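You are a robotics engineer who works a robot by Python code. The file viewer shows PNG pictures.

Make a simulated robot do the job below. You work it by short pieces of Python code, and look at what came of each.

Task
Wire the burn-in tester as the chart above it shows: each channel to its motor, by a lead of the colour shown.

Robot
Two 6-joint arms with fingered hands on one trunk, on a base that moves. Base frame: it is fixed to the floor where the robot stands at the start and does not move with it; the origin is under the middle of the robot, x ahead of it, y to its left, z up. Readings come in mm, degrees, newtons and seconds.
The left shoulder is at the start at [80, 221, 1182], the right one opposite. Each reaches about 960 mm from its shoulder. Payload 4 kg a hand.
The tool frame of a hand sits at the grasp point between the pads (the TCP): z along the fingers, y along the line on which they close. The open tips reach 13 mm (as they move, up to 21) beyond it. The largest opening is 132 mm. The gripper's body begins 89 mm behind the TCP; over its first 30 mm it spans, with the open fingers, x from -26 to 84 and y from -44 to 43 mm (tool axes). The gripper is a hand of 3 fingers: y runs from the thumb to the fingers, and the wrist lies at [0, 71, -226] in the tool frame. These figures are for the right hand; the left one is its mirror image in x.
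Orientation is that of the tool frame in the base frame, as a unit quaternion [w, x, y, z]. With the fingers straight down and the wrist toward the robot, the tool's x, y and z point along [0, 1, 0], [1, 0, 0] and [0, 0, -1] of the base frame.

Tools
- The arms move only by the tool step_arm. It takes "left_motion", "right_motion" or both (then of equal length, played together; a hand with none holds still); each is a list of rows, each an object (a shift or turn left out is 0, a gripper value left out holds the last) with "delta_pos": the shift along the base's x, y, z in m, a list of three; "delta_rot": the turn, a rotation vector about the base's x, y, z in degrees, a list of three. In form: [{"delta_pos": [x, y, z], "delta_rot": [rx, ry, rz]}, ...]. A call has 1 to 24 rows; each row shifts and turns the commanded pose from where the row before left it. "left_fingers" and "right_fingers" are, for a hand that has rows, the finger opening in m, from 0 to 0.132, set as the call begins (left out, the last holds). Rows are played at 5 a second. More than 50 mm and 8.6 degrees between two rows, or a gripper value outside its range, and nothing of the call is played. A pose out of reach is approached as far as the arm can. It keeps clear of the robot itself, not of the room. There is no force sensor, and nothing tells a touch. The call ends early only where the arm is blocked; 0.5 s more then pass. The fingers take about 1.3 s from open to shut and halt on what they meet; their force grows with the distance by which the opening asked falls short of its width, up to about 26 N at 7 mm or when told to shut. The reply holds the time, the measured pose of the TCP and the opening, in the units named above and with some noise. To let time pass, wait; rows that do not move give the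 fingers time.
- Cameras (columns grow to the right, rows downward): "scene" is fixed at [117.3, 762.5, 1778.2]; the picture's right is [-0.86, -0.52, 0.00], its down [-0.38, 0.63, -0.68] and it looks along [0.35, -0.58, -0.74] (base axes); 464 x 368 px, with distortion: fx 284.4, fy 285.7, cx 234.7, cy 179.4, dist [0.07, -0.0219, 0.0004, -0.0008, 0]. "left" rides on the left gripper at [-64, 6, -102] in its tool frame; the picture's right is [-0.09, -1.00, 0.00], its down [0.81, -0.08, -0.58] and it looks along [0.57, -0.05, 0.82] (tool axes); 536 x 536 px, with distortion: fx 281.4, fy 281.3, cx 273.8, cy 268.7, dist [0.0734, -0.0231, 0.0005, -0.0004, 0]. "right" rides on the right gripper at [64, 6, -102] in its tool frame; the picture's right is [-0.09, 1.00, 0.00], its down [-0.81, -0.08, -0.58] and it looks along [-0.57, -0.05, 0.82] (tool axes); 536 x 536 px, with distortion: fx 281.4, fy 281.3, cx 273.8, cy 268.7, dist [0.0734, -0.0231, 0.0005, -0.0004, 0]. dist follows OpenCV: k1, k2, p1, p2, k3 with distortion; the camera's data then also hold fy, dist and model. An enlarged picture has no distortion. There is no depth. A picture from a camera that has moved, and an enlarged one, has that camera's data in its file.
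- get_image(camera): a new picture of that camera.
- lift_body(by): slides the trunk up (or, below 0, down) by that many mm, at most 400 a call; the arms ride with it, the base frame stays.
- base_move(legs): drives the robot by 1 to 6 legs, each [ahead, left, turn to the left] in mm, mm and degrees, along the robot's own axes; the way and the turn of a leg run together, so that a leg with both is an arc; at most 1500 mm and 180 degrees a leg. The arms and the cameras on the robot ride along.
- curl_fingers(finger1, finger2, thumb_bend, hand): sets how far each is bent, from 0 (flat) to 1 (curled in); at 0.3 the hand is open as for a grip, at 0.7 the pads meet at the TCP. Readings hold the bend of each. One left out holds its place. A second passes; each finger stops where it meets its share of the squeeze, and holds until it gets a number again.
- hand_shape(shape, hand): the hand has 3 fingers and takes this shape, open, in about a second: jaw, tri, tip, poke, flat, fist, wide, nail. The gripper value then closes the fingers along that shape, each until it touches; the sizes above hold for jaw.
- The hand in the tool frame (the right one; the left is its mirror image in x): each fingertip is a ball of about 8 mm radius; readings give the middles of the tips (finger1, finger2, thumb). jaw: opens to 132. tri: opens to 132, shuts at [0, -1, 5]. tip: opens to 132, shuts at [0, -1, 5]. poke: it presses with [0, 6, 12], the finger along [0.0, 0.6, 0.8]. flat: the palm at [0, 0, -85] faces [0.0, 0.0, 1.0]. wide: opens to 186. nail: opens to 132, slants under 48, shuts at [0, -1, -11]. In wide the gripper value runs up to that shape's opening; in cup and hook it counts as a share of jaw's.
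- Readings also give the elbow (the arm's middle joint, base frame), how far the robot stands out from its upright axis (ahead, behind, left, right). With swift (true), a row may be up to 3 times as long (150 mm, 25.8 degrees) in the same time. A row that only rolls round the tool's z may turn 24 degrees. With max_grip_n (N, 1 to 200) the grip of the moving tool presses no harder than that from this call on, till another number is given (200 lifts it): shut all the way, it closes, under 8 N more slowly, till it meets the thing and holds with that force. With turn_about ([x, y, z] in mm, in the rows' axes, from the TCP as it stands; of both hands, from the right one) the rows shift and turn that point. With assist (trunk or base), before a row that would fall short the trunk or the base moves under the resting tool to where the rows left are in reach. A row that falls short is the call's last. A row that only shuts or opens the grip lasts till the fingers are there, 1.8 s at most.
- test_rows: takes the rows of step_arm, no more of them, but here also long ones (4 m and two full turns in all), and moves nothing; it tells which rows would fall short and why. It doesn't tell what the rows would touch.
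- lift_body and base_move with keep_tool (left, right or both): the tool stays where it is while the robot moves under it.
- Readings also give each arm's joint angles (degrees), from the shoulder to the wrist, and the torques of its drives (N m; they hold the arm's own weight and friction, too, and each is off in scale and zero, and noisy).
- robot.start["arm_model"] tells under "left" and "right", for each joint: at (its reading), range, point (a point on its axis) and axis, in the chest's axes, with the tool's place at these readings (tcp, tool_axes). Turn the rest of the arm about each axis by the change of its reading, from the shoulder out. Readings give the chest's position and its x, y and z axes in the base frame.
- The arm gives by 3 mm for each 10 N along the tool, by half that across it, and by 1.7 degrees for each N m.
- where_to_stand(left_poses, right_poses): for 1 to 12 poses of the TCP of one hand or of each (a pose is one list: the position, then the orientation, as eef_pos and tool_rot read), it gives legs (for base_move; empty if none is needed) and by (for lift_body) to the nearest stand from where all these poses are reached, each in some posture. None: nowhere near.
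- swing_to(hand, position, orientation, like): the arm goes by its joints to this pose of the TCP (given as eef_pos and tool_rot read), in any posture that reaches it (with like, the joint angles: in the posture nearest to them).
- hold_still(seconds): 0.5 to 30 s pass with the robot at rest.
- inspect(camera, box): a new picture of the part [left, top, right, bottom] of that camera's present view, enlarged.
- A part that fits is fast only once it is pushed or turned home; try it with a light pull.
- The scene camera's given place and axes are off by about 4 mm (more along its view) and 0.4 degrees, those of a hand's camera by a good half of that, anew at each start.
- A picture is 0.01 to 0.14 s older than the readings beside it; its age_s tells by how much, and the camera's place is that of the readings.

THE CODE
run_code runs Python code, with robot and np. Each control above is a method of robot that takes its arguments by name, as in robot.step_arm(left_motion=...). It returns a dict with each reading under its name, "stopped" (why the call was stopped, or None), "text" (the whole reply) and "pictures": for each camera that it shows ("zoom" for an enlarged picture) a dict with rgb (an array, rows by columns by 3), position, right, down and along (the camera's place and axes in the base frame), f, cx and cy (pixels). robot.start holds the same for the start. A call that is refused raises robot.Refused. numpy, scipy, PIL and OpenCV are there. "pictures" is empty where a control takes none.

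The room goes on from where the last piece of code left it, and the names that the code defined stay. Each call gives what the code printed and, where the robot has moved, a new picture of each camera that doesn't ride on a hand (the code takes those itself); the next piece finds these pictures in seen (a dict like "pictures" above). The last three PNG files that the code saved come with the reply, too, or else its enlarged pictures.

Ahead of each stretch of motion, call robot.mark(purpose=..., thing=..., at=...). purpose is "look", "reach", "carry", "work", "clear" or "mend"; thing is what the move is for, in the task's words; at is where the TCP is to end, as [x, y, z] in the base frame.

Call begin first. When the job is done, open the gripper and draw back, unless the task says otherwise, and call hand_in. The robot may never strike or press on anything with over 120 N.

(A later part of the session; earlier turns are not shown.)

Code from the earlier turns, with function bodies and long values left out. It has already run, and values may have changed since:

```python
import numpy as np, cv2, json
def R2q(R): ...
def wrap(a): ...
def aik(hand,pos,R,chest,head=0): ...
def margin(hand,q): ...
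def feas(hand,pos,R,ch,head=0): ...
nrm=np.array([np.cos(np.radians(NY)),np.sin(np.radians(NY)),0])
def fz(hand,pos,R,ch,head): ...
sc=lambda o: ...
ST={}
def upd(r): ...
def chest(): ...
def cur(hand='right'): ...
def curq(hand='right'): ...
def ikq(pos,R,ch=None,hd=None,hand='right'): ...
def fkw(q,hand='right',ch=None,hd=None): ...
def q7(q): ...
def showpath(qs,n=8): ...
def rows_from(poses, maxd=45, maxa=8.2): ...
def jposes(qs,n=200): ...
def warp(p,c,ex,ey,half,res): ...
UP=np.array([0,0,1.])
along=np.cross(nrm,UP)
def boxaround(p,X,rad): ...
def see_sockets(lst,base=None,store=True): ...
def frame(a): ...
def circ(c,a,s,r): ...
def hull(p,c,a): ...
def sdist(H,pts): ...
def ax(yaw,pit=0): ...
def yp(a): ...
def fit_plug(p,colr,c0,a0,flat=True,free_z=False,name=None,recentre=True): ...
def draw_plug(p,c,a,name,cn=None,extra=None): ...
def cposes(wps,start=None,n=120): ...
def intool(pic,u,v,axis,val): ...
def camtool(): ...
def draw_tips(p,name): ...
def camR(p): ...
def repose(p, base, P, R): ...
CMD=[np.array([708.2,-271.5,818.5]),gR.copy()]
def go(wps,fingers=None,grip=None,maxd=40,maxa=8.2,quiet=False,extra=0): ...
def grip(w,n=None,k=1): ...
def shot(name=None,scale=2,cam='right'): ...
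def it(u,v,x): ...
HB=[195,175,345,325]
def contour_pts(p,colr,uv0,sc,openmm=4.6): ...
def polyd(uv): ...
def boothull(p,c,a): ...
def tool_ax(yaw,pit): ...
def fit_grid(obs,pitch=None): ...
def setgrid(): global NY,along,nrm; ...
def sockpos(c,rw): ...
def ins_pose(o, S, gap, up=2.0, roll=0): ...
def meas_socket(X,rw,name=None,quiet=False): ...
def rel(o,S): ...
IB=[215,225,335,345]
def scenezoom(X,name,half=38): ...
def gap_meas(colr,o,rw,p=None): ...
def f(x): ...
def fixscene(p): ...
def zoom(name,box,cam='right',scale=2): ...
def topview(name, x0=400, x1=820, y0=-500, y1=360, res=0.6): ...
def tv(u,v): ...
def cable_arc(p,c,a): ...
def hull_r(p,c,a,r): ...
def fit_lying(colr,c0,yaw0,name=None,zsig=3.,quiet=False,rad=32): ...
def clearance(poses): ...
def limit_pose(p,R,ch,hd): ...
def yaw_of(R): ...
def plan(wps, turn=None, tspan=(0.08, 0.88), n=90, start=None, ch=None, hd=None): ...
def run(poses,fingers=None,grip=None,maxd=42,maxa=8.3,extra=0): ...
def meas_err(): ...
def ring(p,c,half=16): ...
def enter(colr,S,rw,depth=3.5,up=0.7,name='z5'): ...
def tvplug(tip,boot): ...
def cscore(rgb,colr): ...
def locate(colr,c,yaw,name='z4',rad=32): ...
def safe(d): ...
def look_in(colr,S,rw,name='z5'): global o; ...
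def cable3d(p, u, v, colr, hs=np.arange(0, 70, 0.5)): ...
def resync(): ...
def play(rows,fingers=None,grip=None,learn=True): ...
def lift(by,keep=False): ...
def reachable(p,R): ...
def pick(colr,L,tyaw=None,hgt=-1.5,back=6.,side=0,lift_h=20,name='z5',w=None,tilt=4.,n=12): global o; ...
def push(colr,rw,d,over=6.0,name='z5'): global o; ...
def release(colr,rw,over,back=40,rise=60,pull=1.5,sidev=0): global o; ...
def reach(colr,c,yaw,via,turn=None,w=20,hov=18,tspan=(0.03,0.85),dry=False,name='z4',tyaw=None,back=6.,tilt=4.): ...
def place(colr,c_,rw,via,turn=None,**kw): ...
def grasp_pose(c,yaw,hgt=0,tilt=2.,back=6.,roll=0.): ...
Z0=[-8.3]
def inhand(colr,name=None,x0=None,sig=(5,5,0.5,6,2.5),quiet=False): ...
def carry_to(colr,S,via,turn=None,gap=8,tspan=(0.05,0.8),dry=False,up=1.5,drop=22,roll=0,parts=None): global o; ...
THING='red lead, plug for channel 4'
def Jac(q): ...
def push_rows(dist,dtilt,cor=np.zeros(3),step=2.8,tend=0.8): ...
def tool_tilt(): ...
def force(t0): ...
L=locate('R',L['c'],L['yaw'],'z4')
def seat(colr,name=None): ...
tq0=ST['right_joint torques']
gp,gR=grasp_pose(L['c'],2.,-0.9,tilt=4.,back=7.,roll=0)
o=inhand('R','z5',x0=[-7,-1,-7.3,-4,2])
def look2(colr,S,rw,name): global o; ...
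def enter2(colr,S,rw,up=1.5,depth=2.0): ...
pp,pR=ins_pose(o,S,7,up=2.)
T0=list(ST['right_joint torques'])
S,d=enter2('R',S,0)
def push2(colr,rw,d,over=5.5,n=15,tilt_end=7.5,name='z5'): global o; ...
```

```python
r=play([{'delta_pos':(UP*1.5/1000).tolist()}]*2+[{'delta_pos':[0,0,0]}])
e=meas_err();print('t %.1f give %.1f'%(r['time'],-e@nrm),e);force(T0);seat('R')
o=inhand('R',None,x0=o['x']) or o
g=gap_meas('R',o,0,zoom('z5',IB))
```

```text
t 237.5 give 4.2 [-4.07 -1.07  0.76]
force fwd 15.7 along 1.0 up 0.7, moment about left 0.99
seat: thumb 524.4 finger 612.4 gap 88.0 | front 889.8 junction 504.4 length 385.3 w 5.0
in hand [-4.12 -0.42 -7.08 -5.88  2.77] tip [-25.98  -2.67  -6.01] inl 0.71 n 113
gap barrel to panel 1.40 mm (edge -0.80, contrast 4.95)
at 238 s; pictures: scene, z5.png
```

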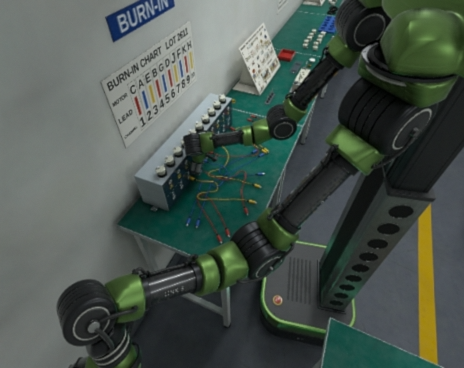

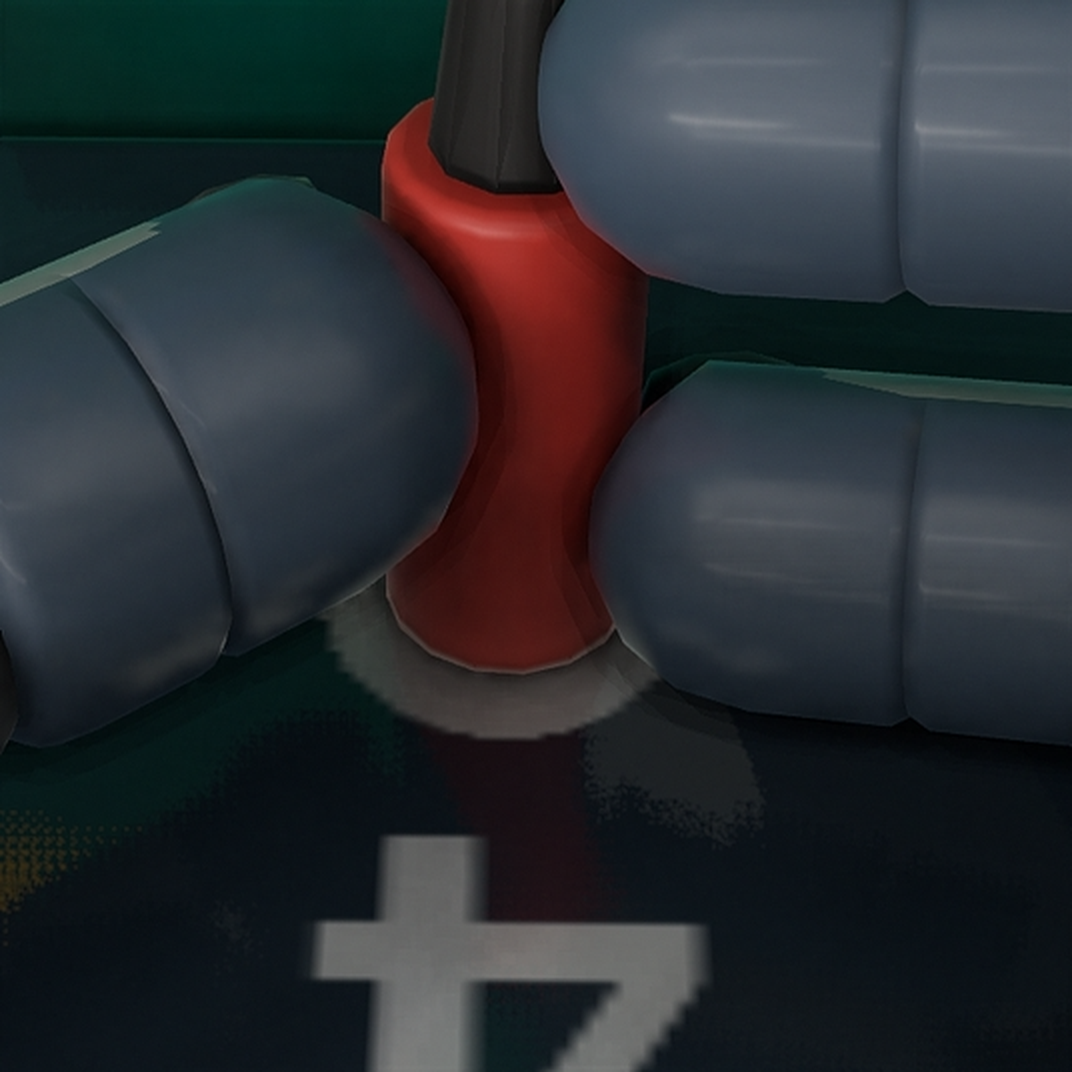

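```python
r=play([{'delta_pos':((UP*1.6+nrm*1.5)/1000).tolist()}]+[{'delta_pos':[0,0,0]}])
e=meas_err();print('t %.1f give %.1f'%(r['time'],-e@nrm),e);force(T0);seat('R')
o=inhand('R',None,x0=o['x']) or o
g=gap_meas('R',o,0,zoom('z5',IB))
```

```text
t 238.2 give 4.8 [-4.56 -2.16 -0.07]
force fwd 15.0 along 1.4 up 2.5, moment about left 0.29
seat: thumb 541.7 finger 613.7 gap 72.0 | front 880.3 junction 506.4 length 373.9 w 4.4
in hand [-3.63 -0.4  -7.12 -5.97  5.5 ] tip [-25.41  -2.67  -5.02] inl 0.56 n 94
gap barrel to panel 0.75 mm (edge -0.45, contrast 4.58)
at 238 s; pictures: scene, z5.png
```

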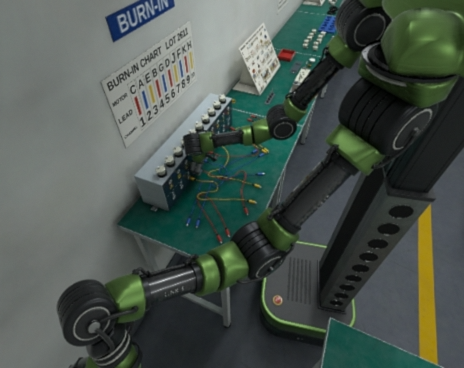

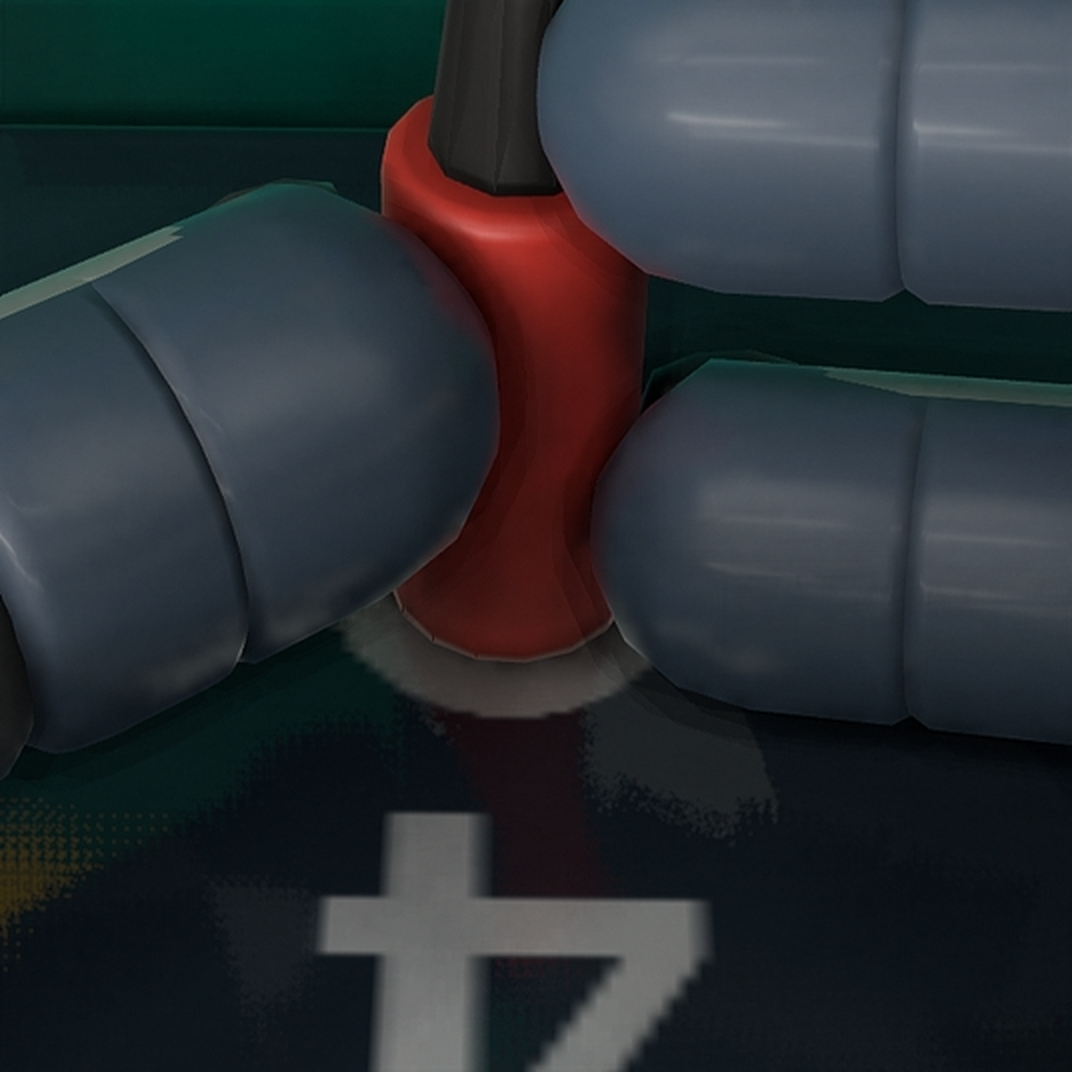

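```python
release('R',0,4.8,back=34,rise=42,pull=1.2)
b=shot('r2');zoom('z5',boxaround(b,sockpos(4,0)-nrm*12,30));topview('top',res=0.55)
```

```text
pull [0.7, 18.44, -0.14, 8.57, -1.14, 0.1, 0.09]
gap barrel to panel 0.25 mm (edge -0.20, contrast 4.22)
t 241.7 cmd [705.62  58.64 876.72] meas-cmd [ 1.08 -2.54  1.58] [-0.26 -0.34  0.49] w 21.2
at 242 s; pictures: scene, r2.png, z5.png, top.png
```

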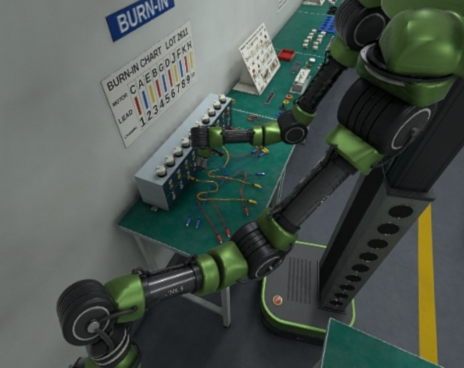

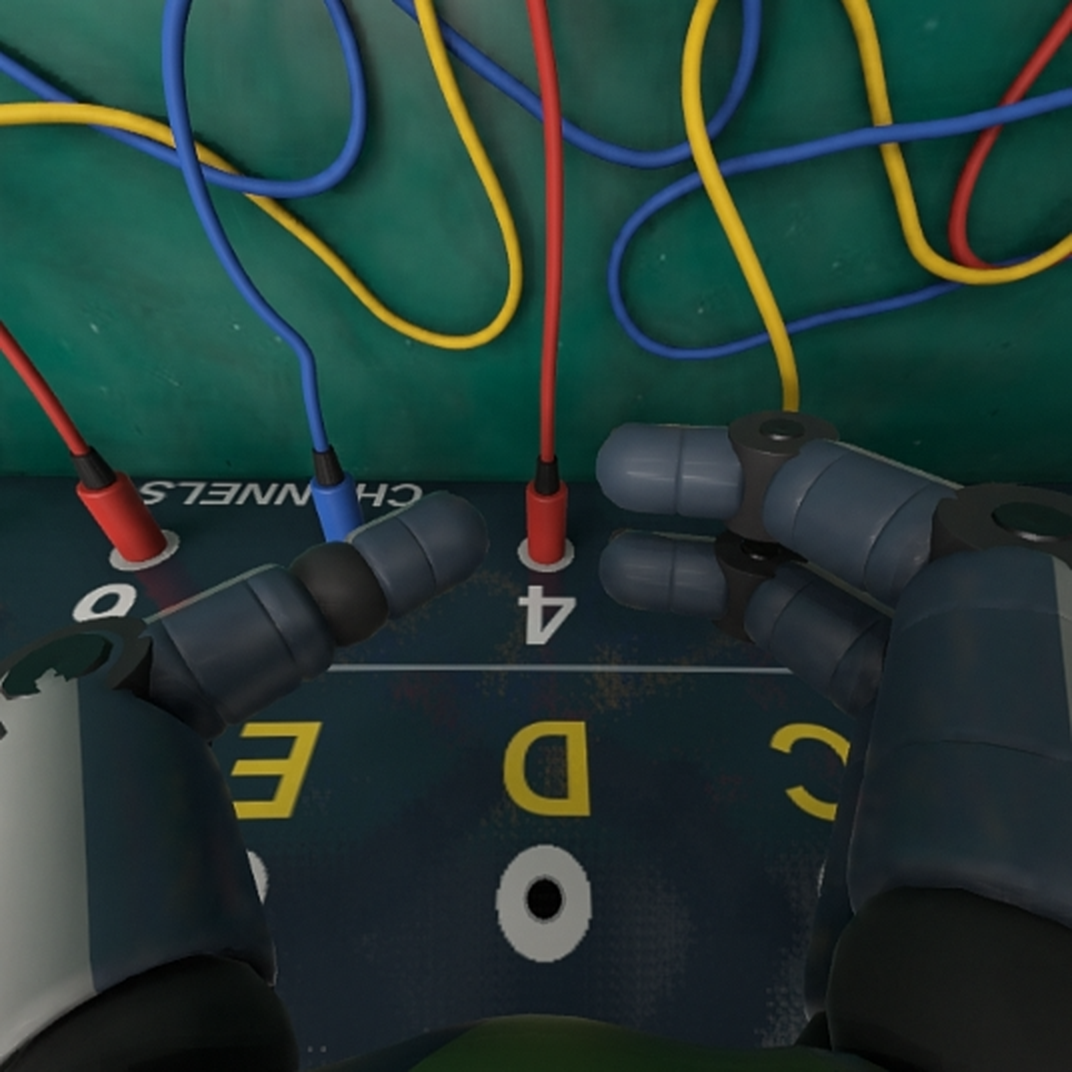

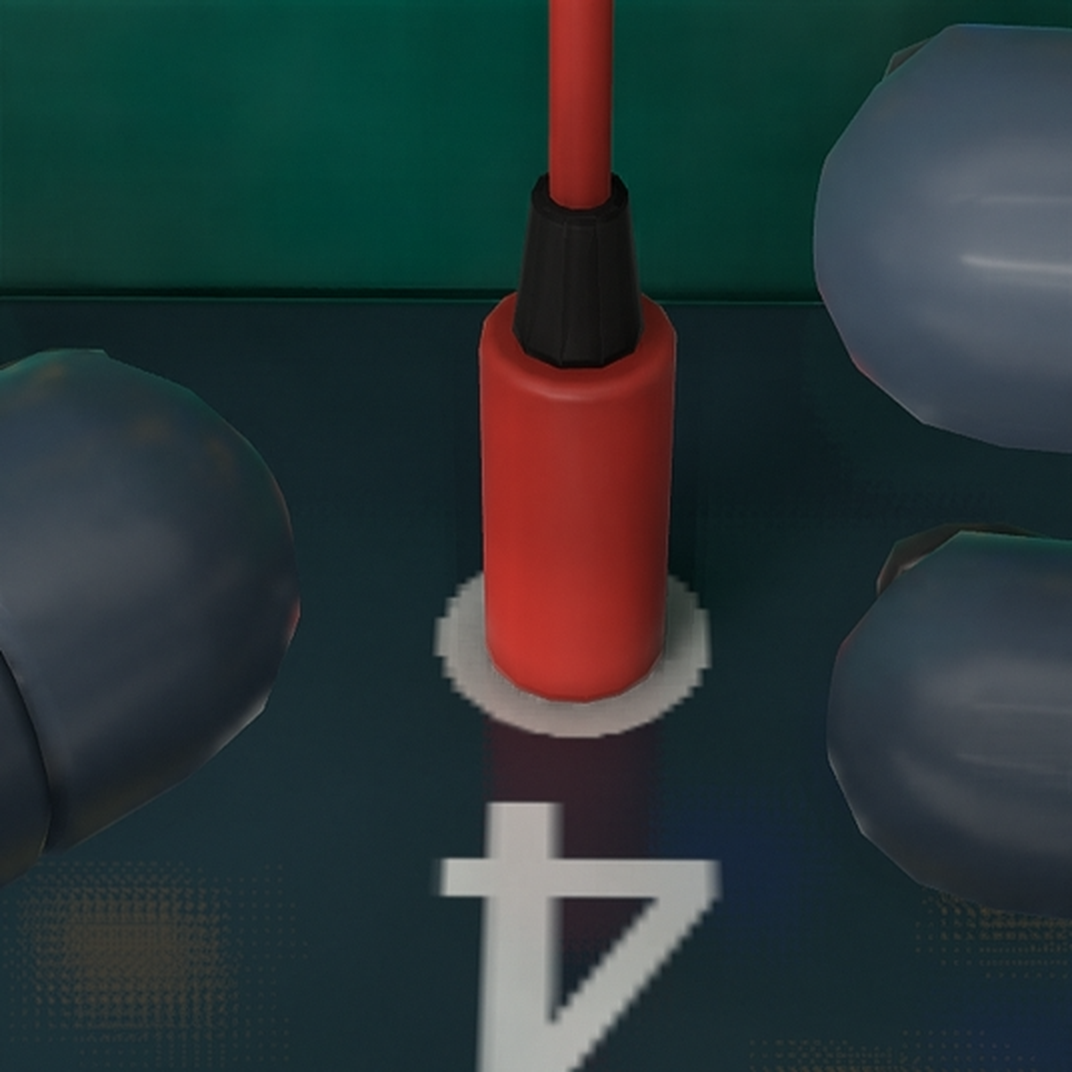

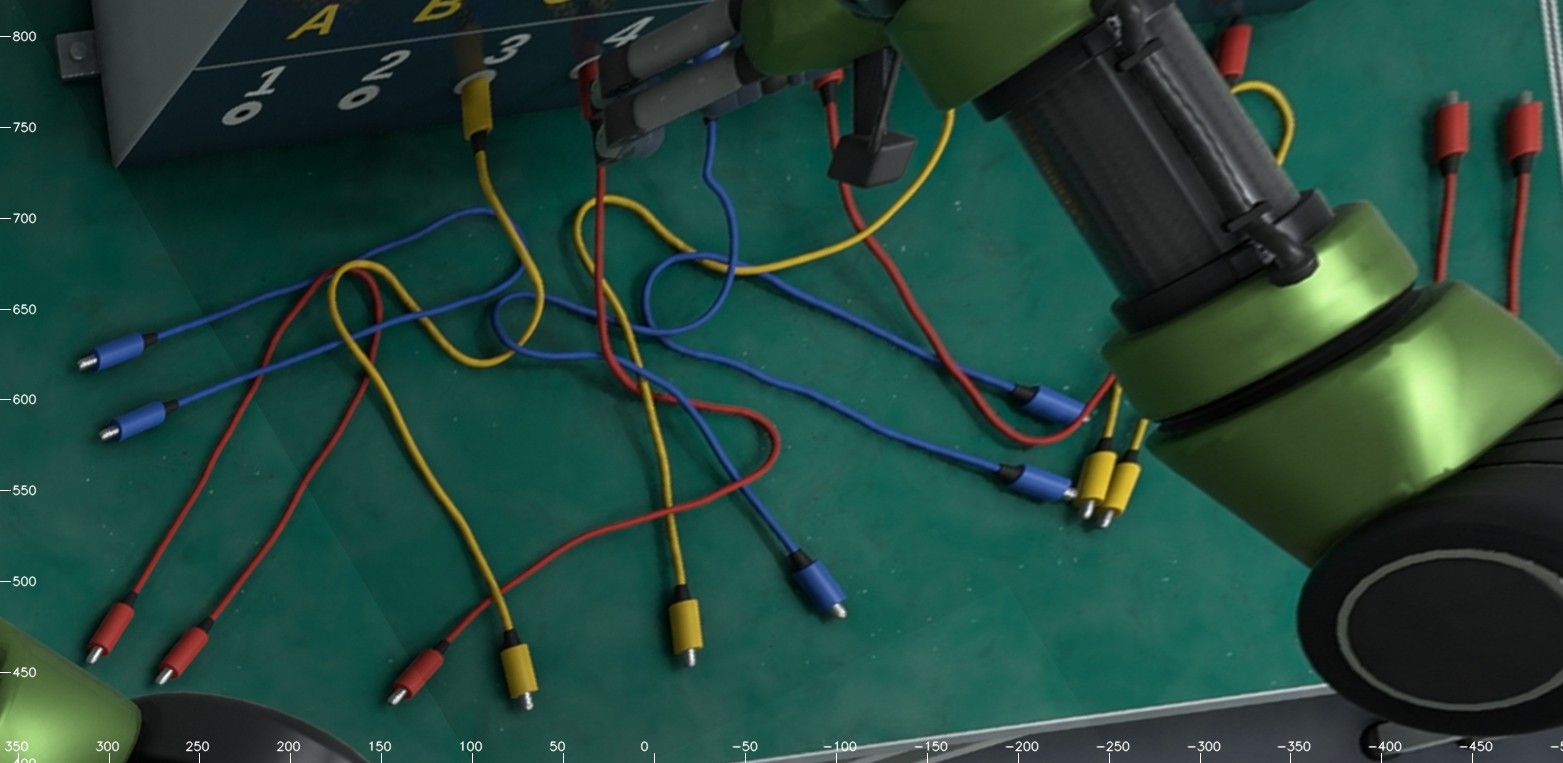

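```python
c,yaw=tvplug((529,710),(511,629));print(c,yaw)
THING='yellow lead from channel 3, plug for motor E'
ps=reach('Y',c,yaw,[[600,60,900]],turn=-180,w=19,dry=True,tilt=3.)
if ps is not None: L=reach('Y',c,yaw,[[600,60,900]],turn=-180,w=19,tilt=3.);shot('r2')
```

```text
[451.29  73.89 805.5 ] -167.47119229084848
plan: turn -180, margin 5 jump 4, most lean 33, end off 0.0, clearance 24, lowest 818 [-21. -15. 101.  38. -72. 112.]
plan: turn -180, margin 5 jump 4, most lean 33, end off 0.0, clearance 24, lowest 818 [-21. -15. 101.  38. -72. 112.]
t 248.8 rows 26 cmd [456.79  74.81 815.21] meas-cmd [ 0.81 -0.01  1.49] [0.07 0.47 0.68] w 18.0 [-20. -14. 102.  38. -73. 112.]
lying [448.3   77.6  804.13] yaw -166.0 dr 0.21 inl 0.93 n 249 in tool [-7.09 -4.56 11.47]
[ 0.57 -0.44  1.46]
at 249 s; pictures: scene, z4.png, r2.png
```

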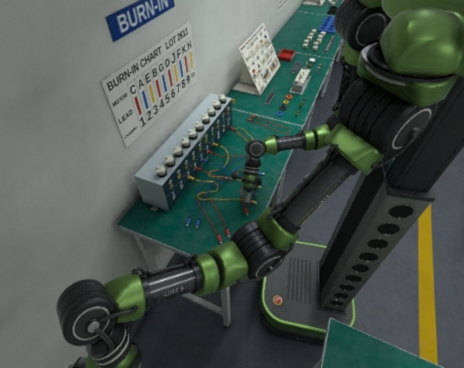

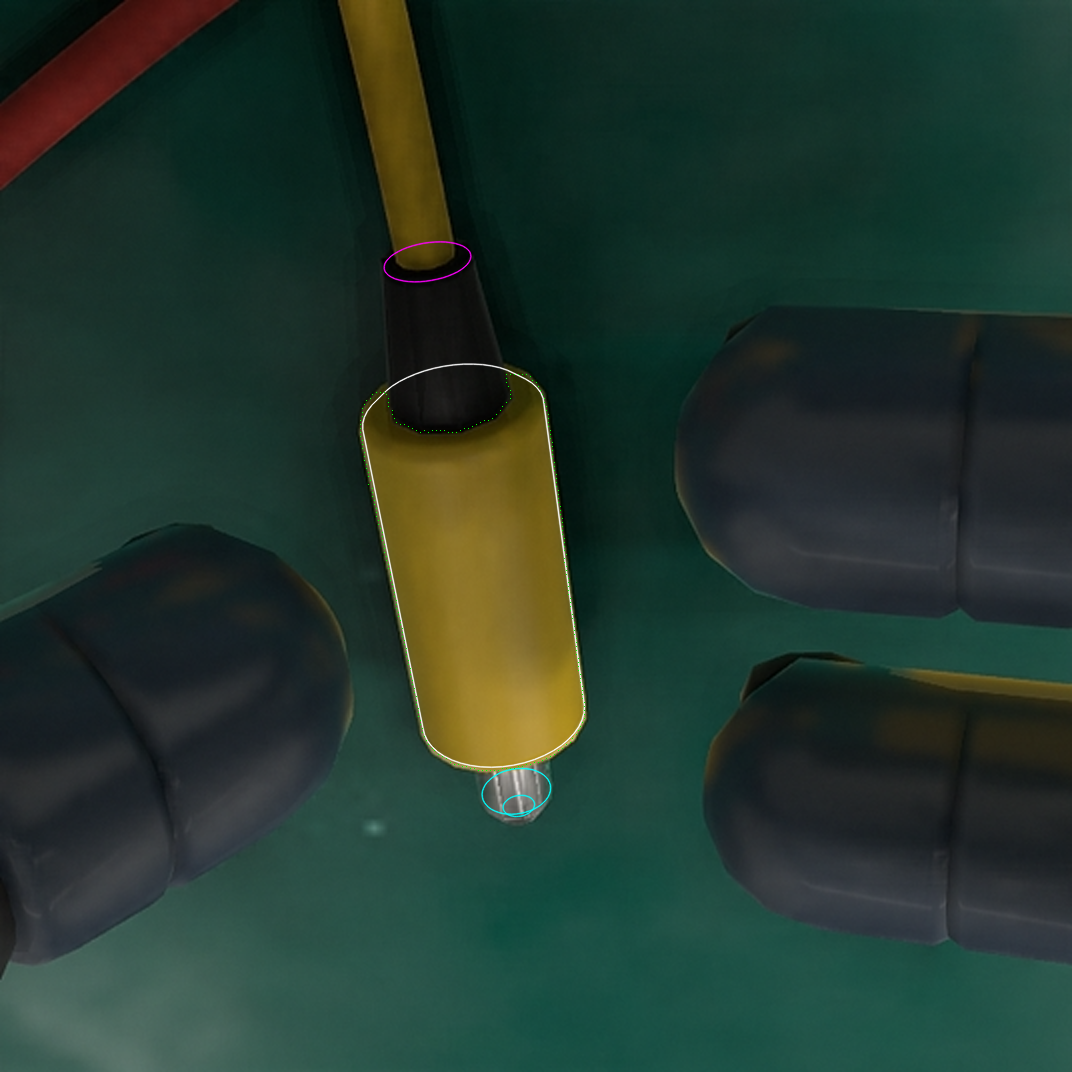

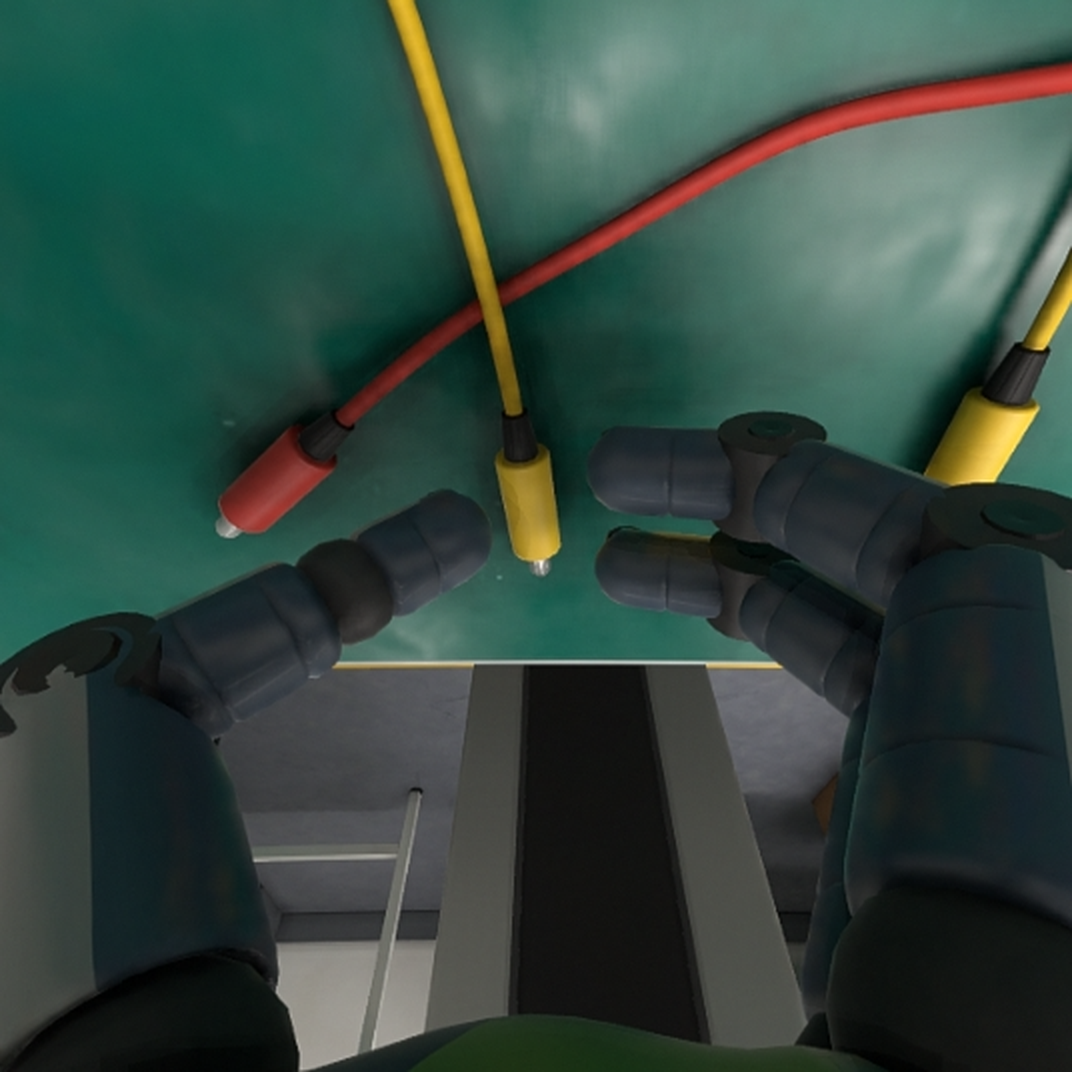

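```python
Z0[0]=-7.5;pick('Y',L,tyaw=L['yaw']+2.5,tilt=2.5,back=6.5,hgt=-0.7);seat('Y')
ps=carry_to('Y',sockpos(5,1),[[480,60,870],[600,20,935]],turn=180,dry=True,up=0.5)
```

```text
down: z 798.5 elbow torque change -1.2 [0.76 0.24 3.33]
t 251.0 w 7.1 [[11.5, 10.7, -10.3], [-12.2, 10.6, -11.4], [-0.3, -12.6, -12.9]] meas-cmd [ 0.63 -0.15  2.16]
w 6.6 [[11.4, 9.3, -11.2], [-12.2, 10.6, -11.4], [0.1, -12.1, -12.7]]
in hand [-7.38 -1.06 -7.72 -4.53  0.31] tip [-29.31  -2.8   -7.6 ] inl 0.95 n 124
seat: thumb 486.4 finger 617.5 gap 131.0 | front 944.4 junction 553.9 length 390.4 w 6.6
in hand [-7.44 -1.06 -7.63 -4.61  0.04] tip [-29.37  -2.83  -7.62] inl 0.94 n 123
plan: turn 176, margin 5 jump 5, most lean 35, end off 0.0, clearance 17, lowest 818 [  -9.   18.   83.  -41. -109.  -84.]
at 252 s; pictures: scene, z3.png, z5.png
```

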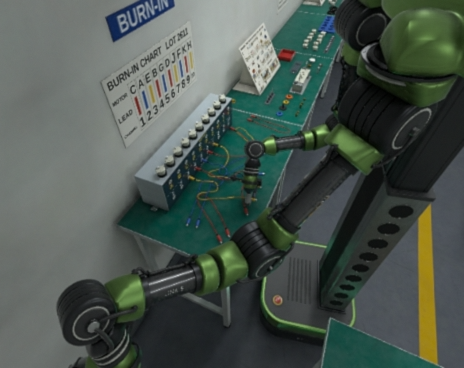

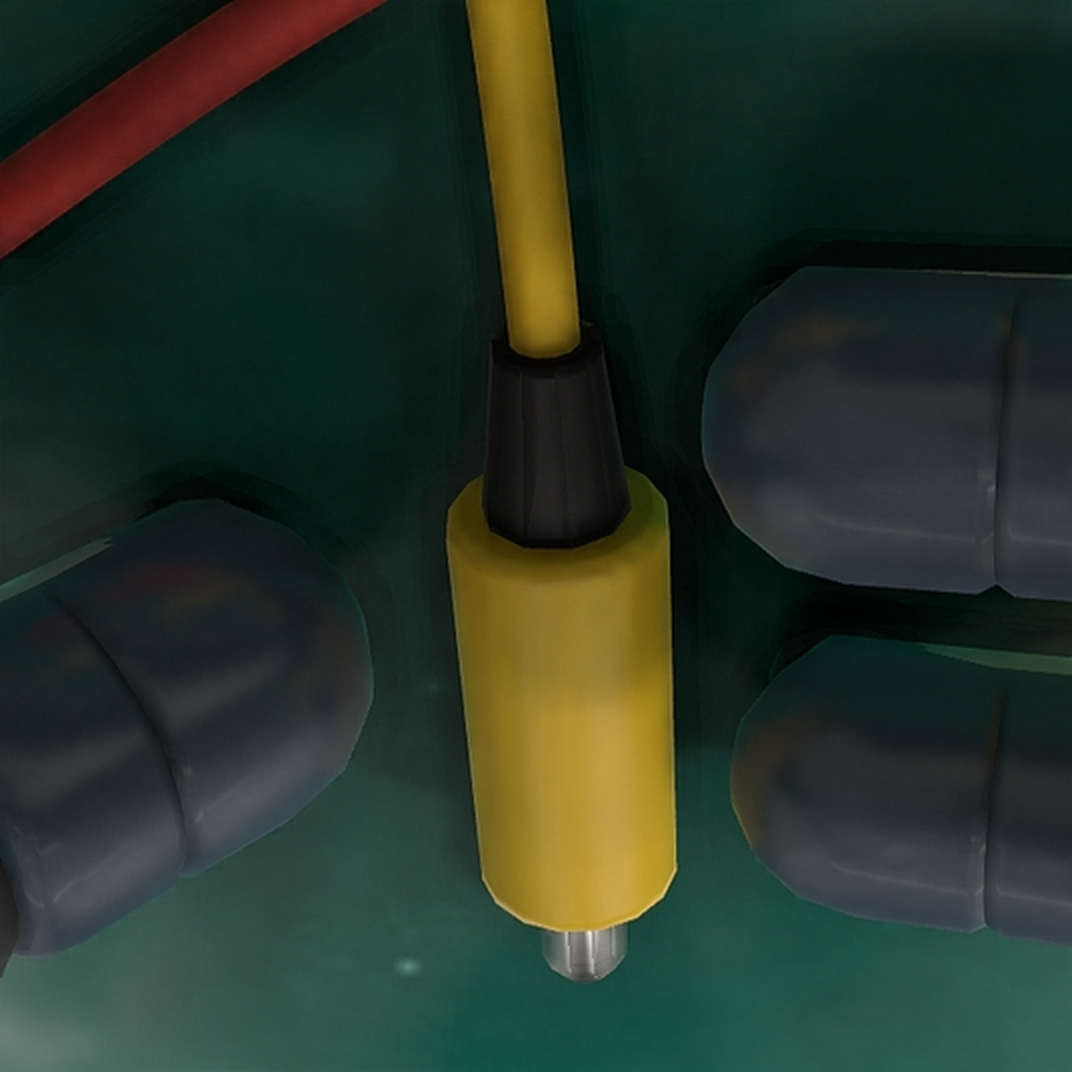

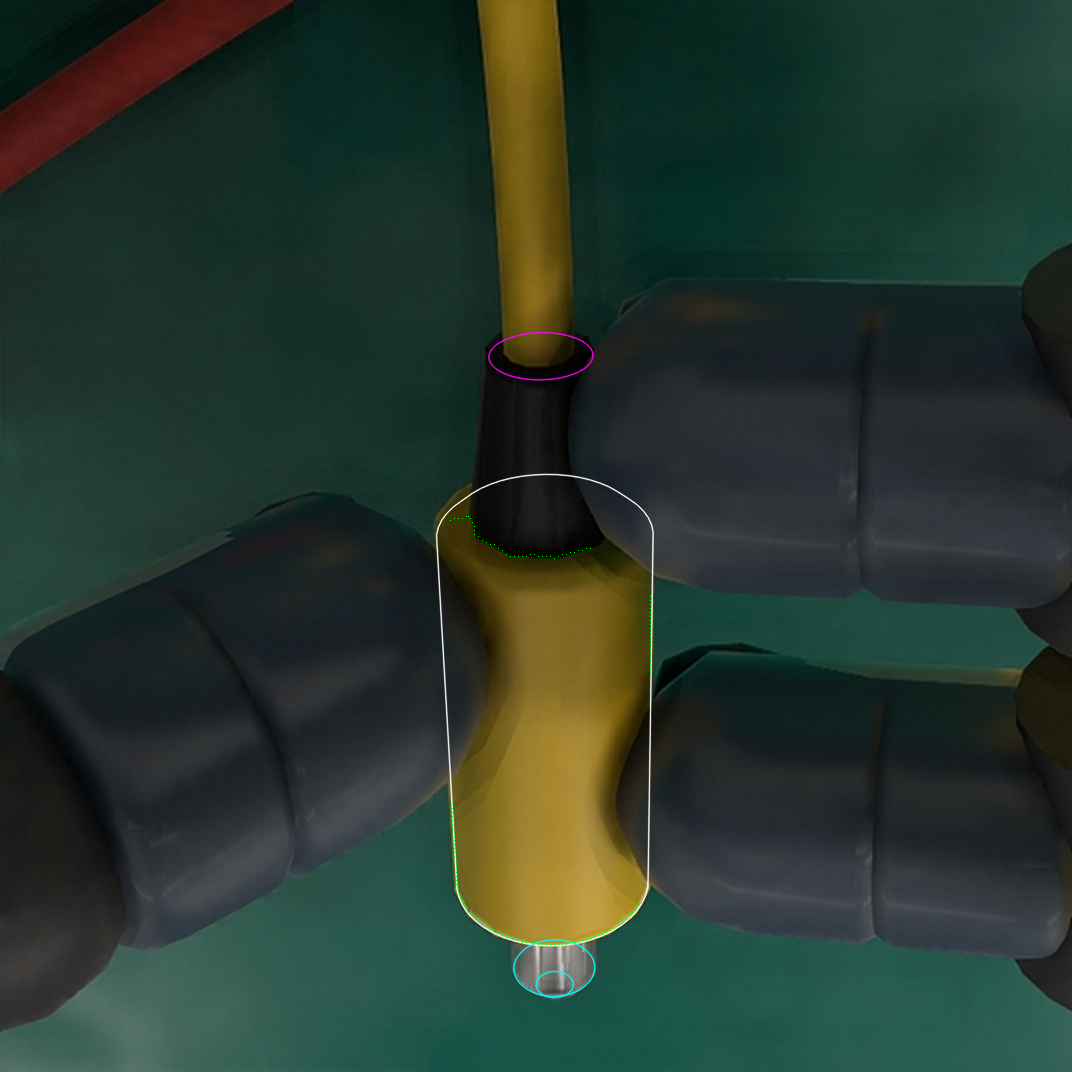

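```python
def place(colr,c_,rw,via,turn=None,up=0.5,**kw):
    global T0
    S=sockpos(c_,rw);carry_to(colr,S,via,turn,up=up,gap=7,**kw);T0=list(ST['right_joint torques'])
    S,d=look_in(colr,S,rw,'z2');seat(colr)
    assert safe(d),'check'
    robot.mark(purpose='work',thing=THING,at=ins_pose(o,S,-9)[0].tolist())
    S2,d=enter2(colr,S,rw,up=up);print('tilt',tool_tilt());return d
d=place('Y',5,1,[[480,60,870],[600,20,935]],turn=180,up=1.)
```

```text
in hand [-7.44 -1.06 -7.63 -4.59  0.  ] tip [-29.37  -2.82  -7.63] inl 0.95 n 125
plan: turn 176, margin 5 jump 5, most lean 35, end off 0.0, clearance 16, lowest 818 [  -9.   18.   83.  -41. -109.  -84.]
in hand [-7.47 -1.14 -7.61 -5.33 -1.01] tip [-29.37  -3.18  -8.  ] inl 0.95 n 126
t 259.3 rows 30 [729.9   -2.43 928.26] err [ 3.01 -0.45  2.25] w 0.0 [  -8.   19.   82.  -41. -108.  -84.] [0.47, 15.3, -0.59, 7.33, -0.48, 0.03, -0.21]
no plug in hand
Traceback (most recent call last):
  File "code116", line 8, in <module>
    d=place('Y',5,1,[[480,60,870],[600,20,935]],turn=180,up=1.)
  File "code116", line 4, in place
    S,d=look_in(colr,S,rw,'z2');seat(colr)
        ~~~~~~~^^^^^^^^^^^^^^^^
  File "code63", line 6, in look_in
    zoom(name,HB);shot('r2');raise RuntimeError('plug not as expected in hand')
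                             ^^^^^^^^^^^^^^^^^^^^^^^^^^^^^^^^^^^^^^^^^^^^^^^^^^
RuntimeError: plug not as expected in hand
at 260 s; pictures: scene, m0.png, z2.png, r2.png
```

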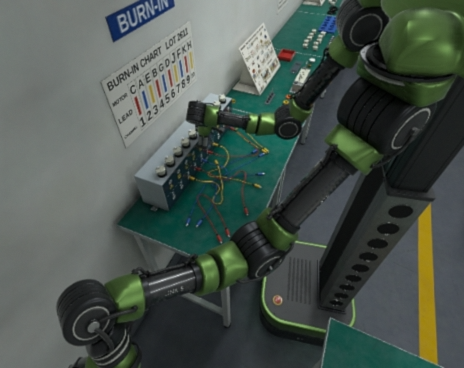

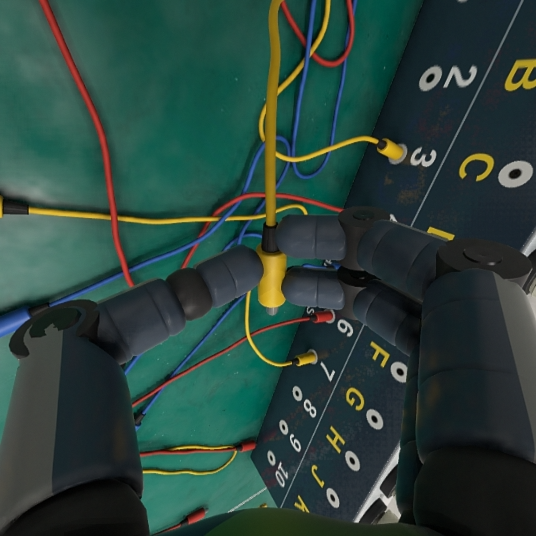

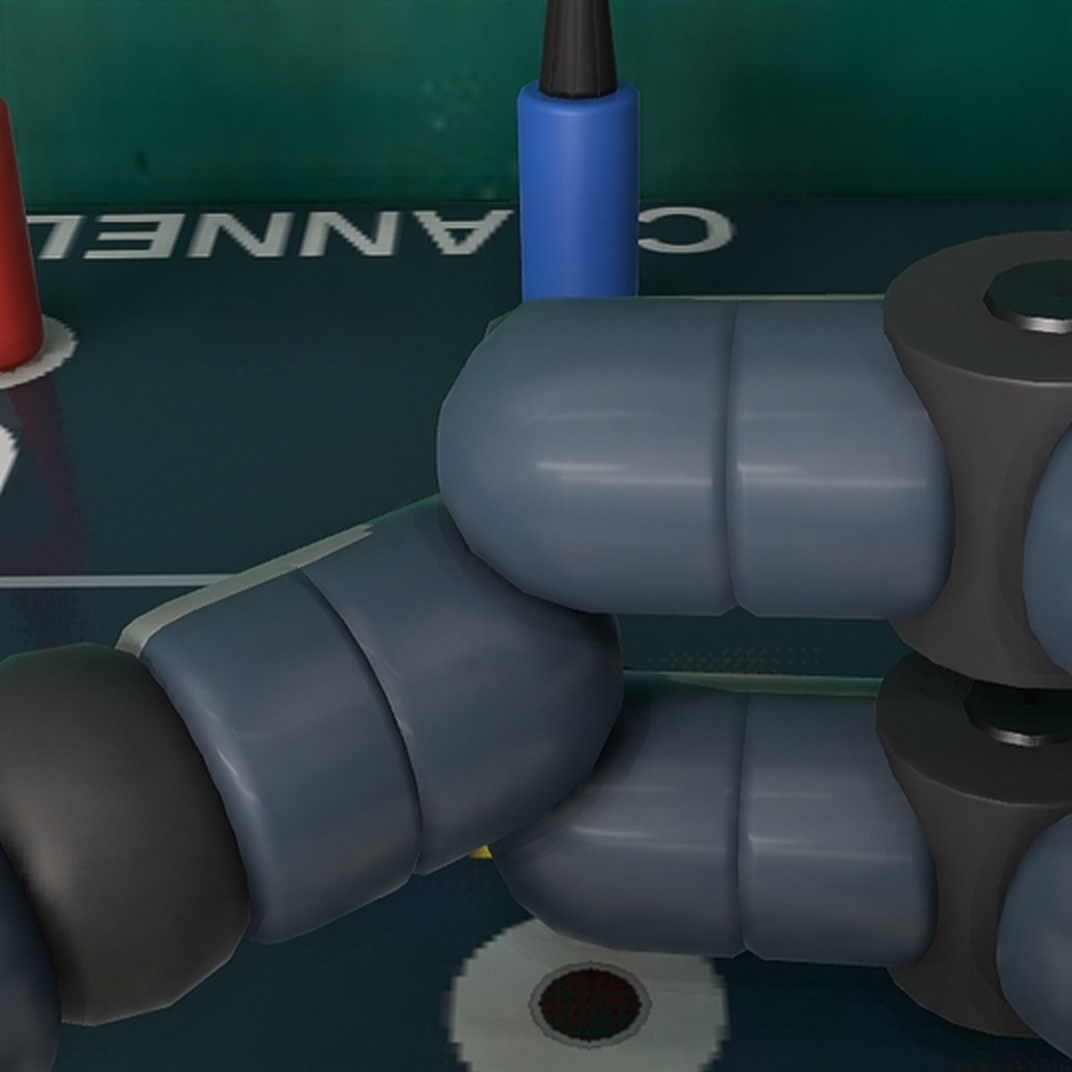

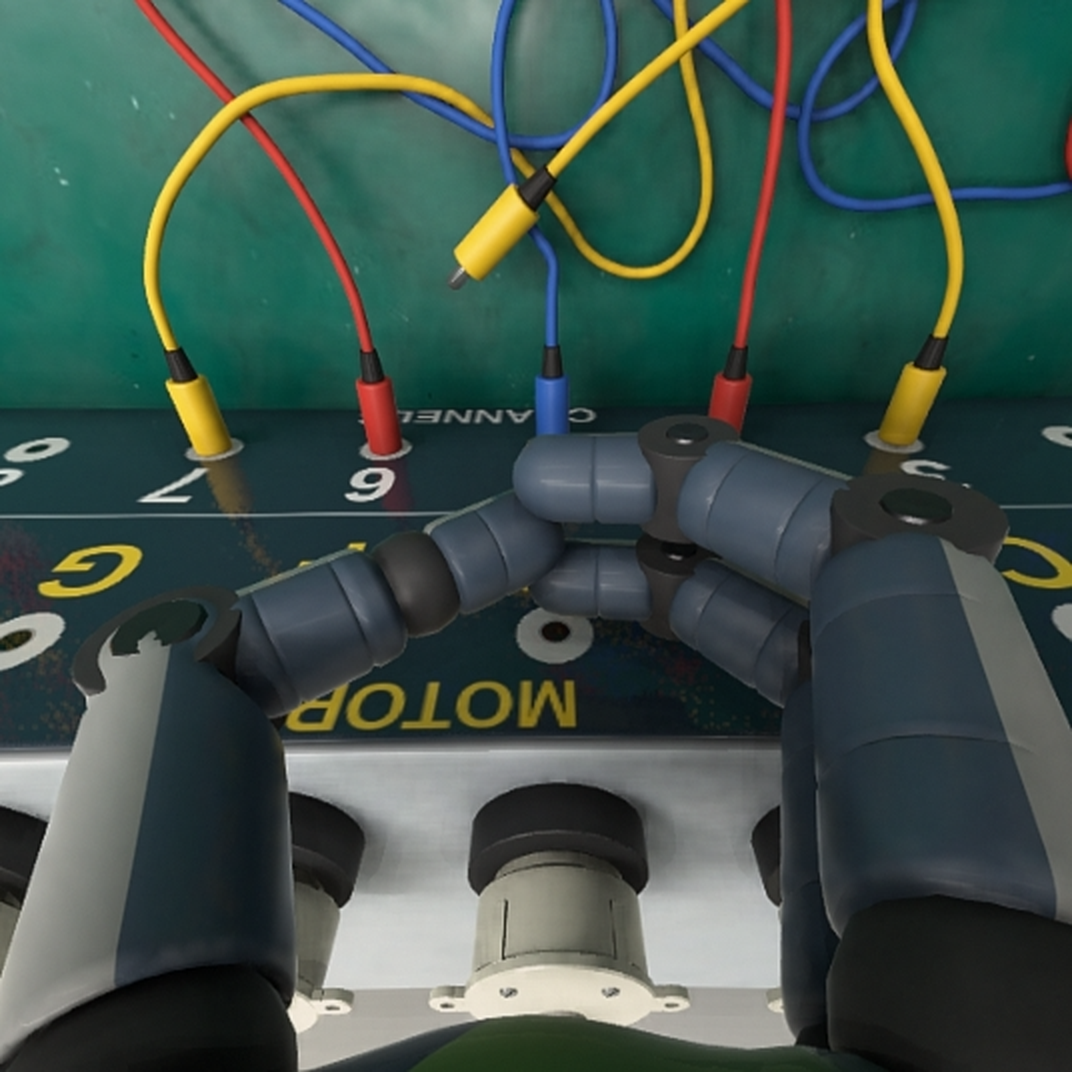

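```python
topview('top',res=0.55);b=shot();zoom('z4',[130,0,400,270]);scenezoom(np.array([690,0,830.]),'z3',40)
```

```text
at 260 s; pictures: top.png, z4.png, z3.png
```

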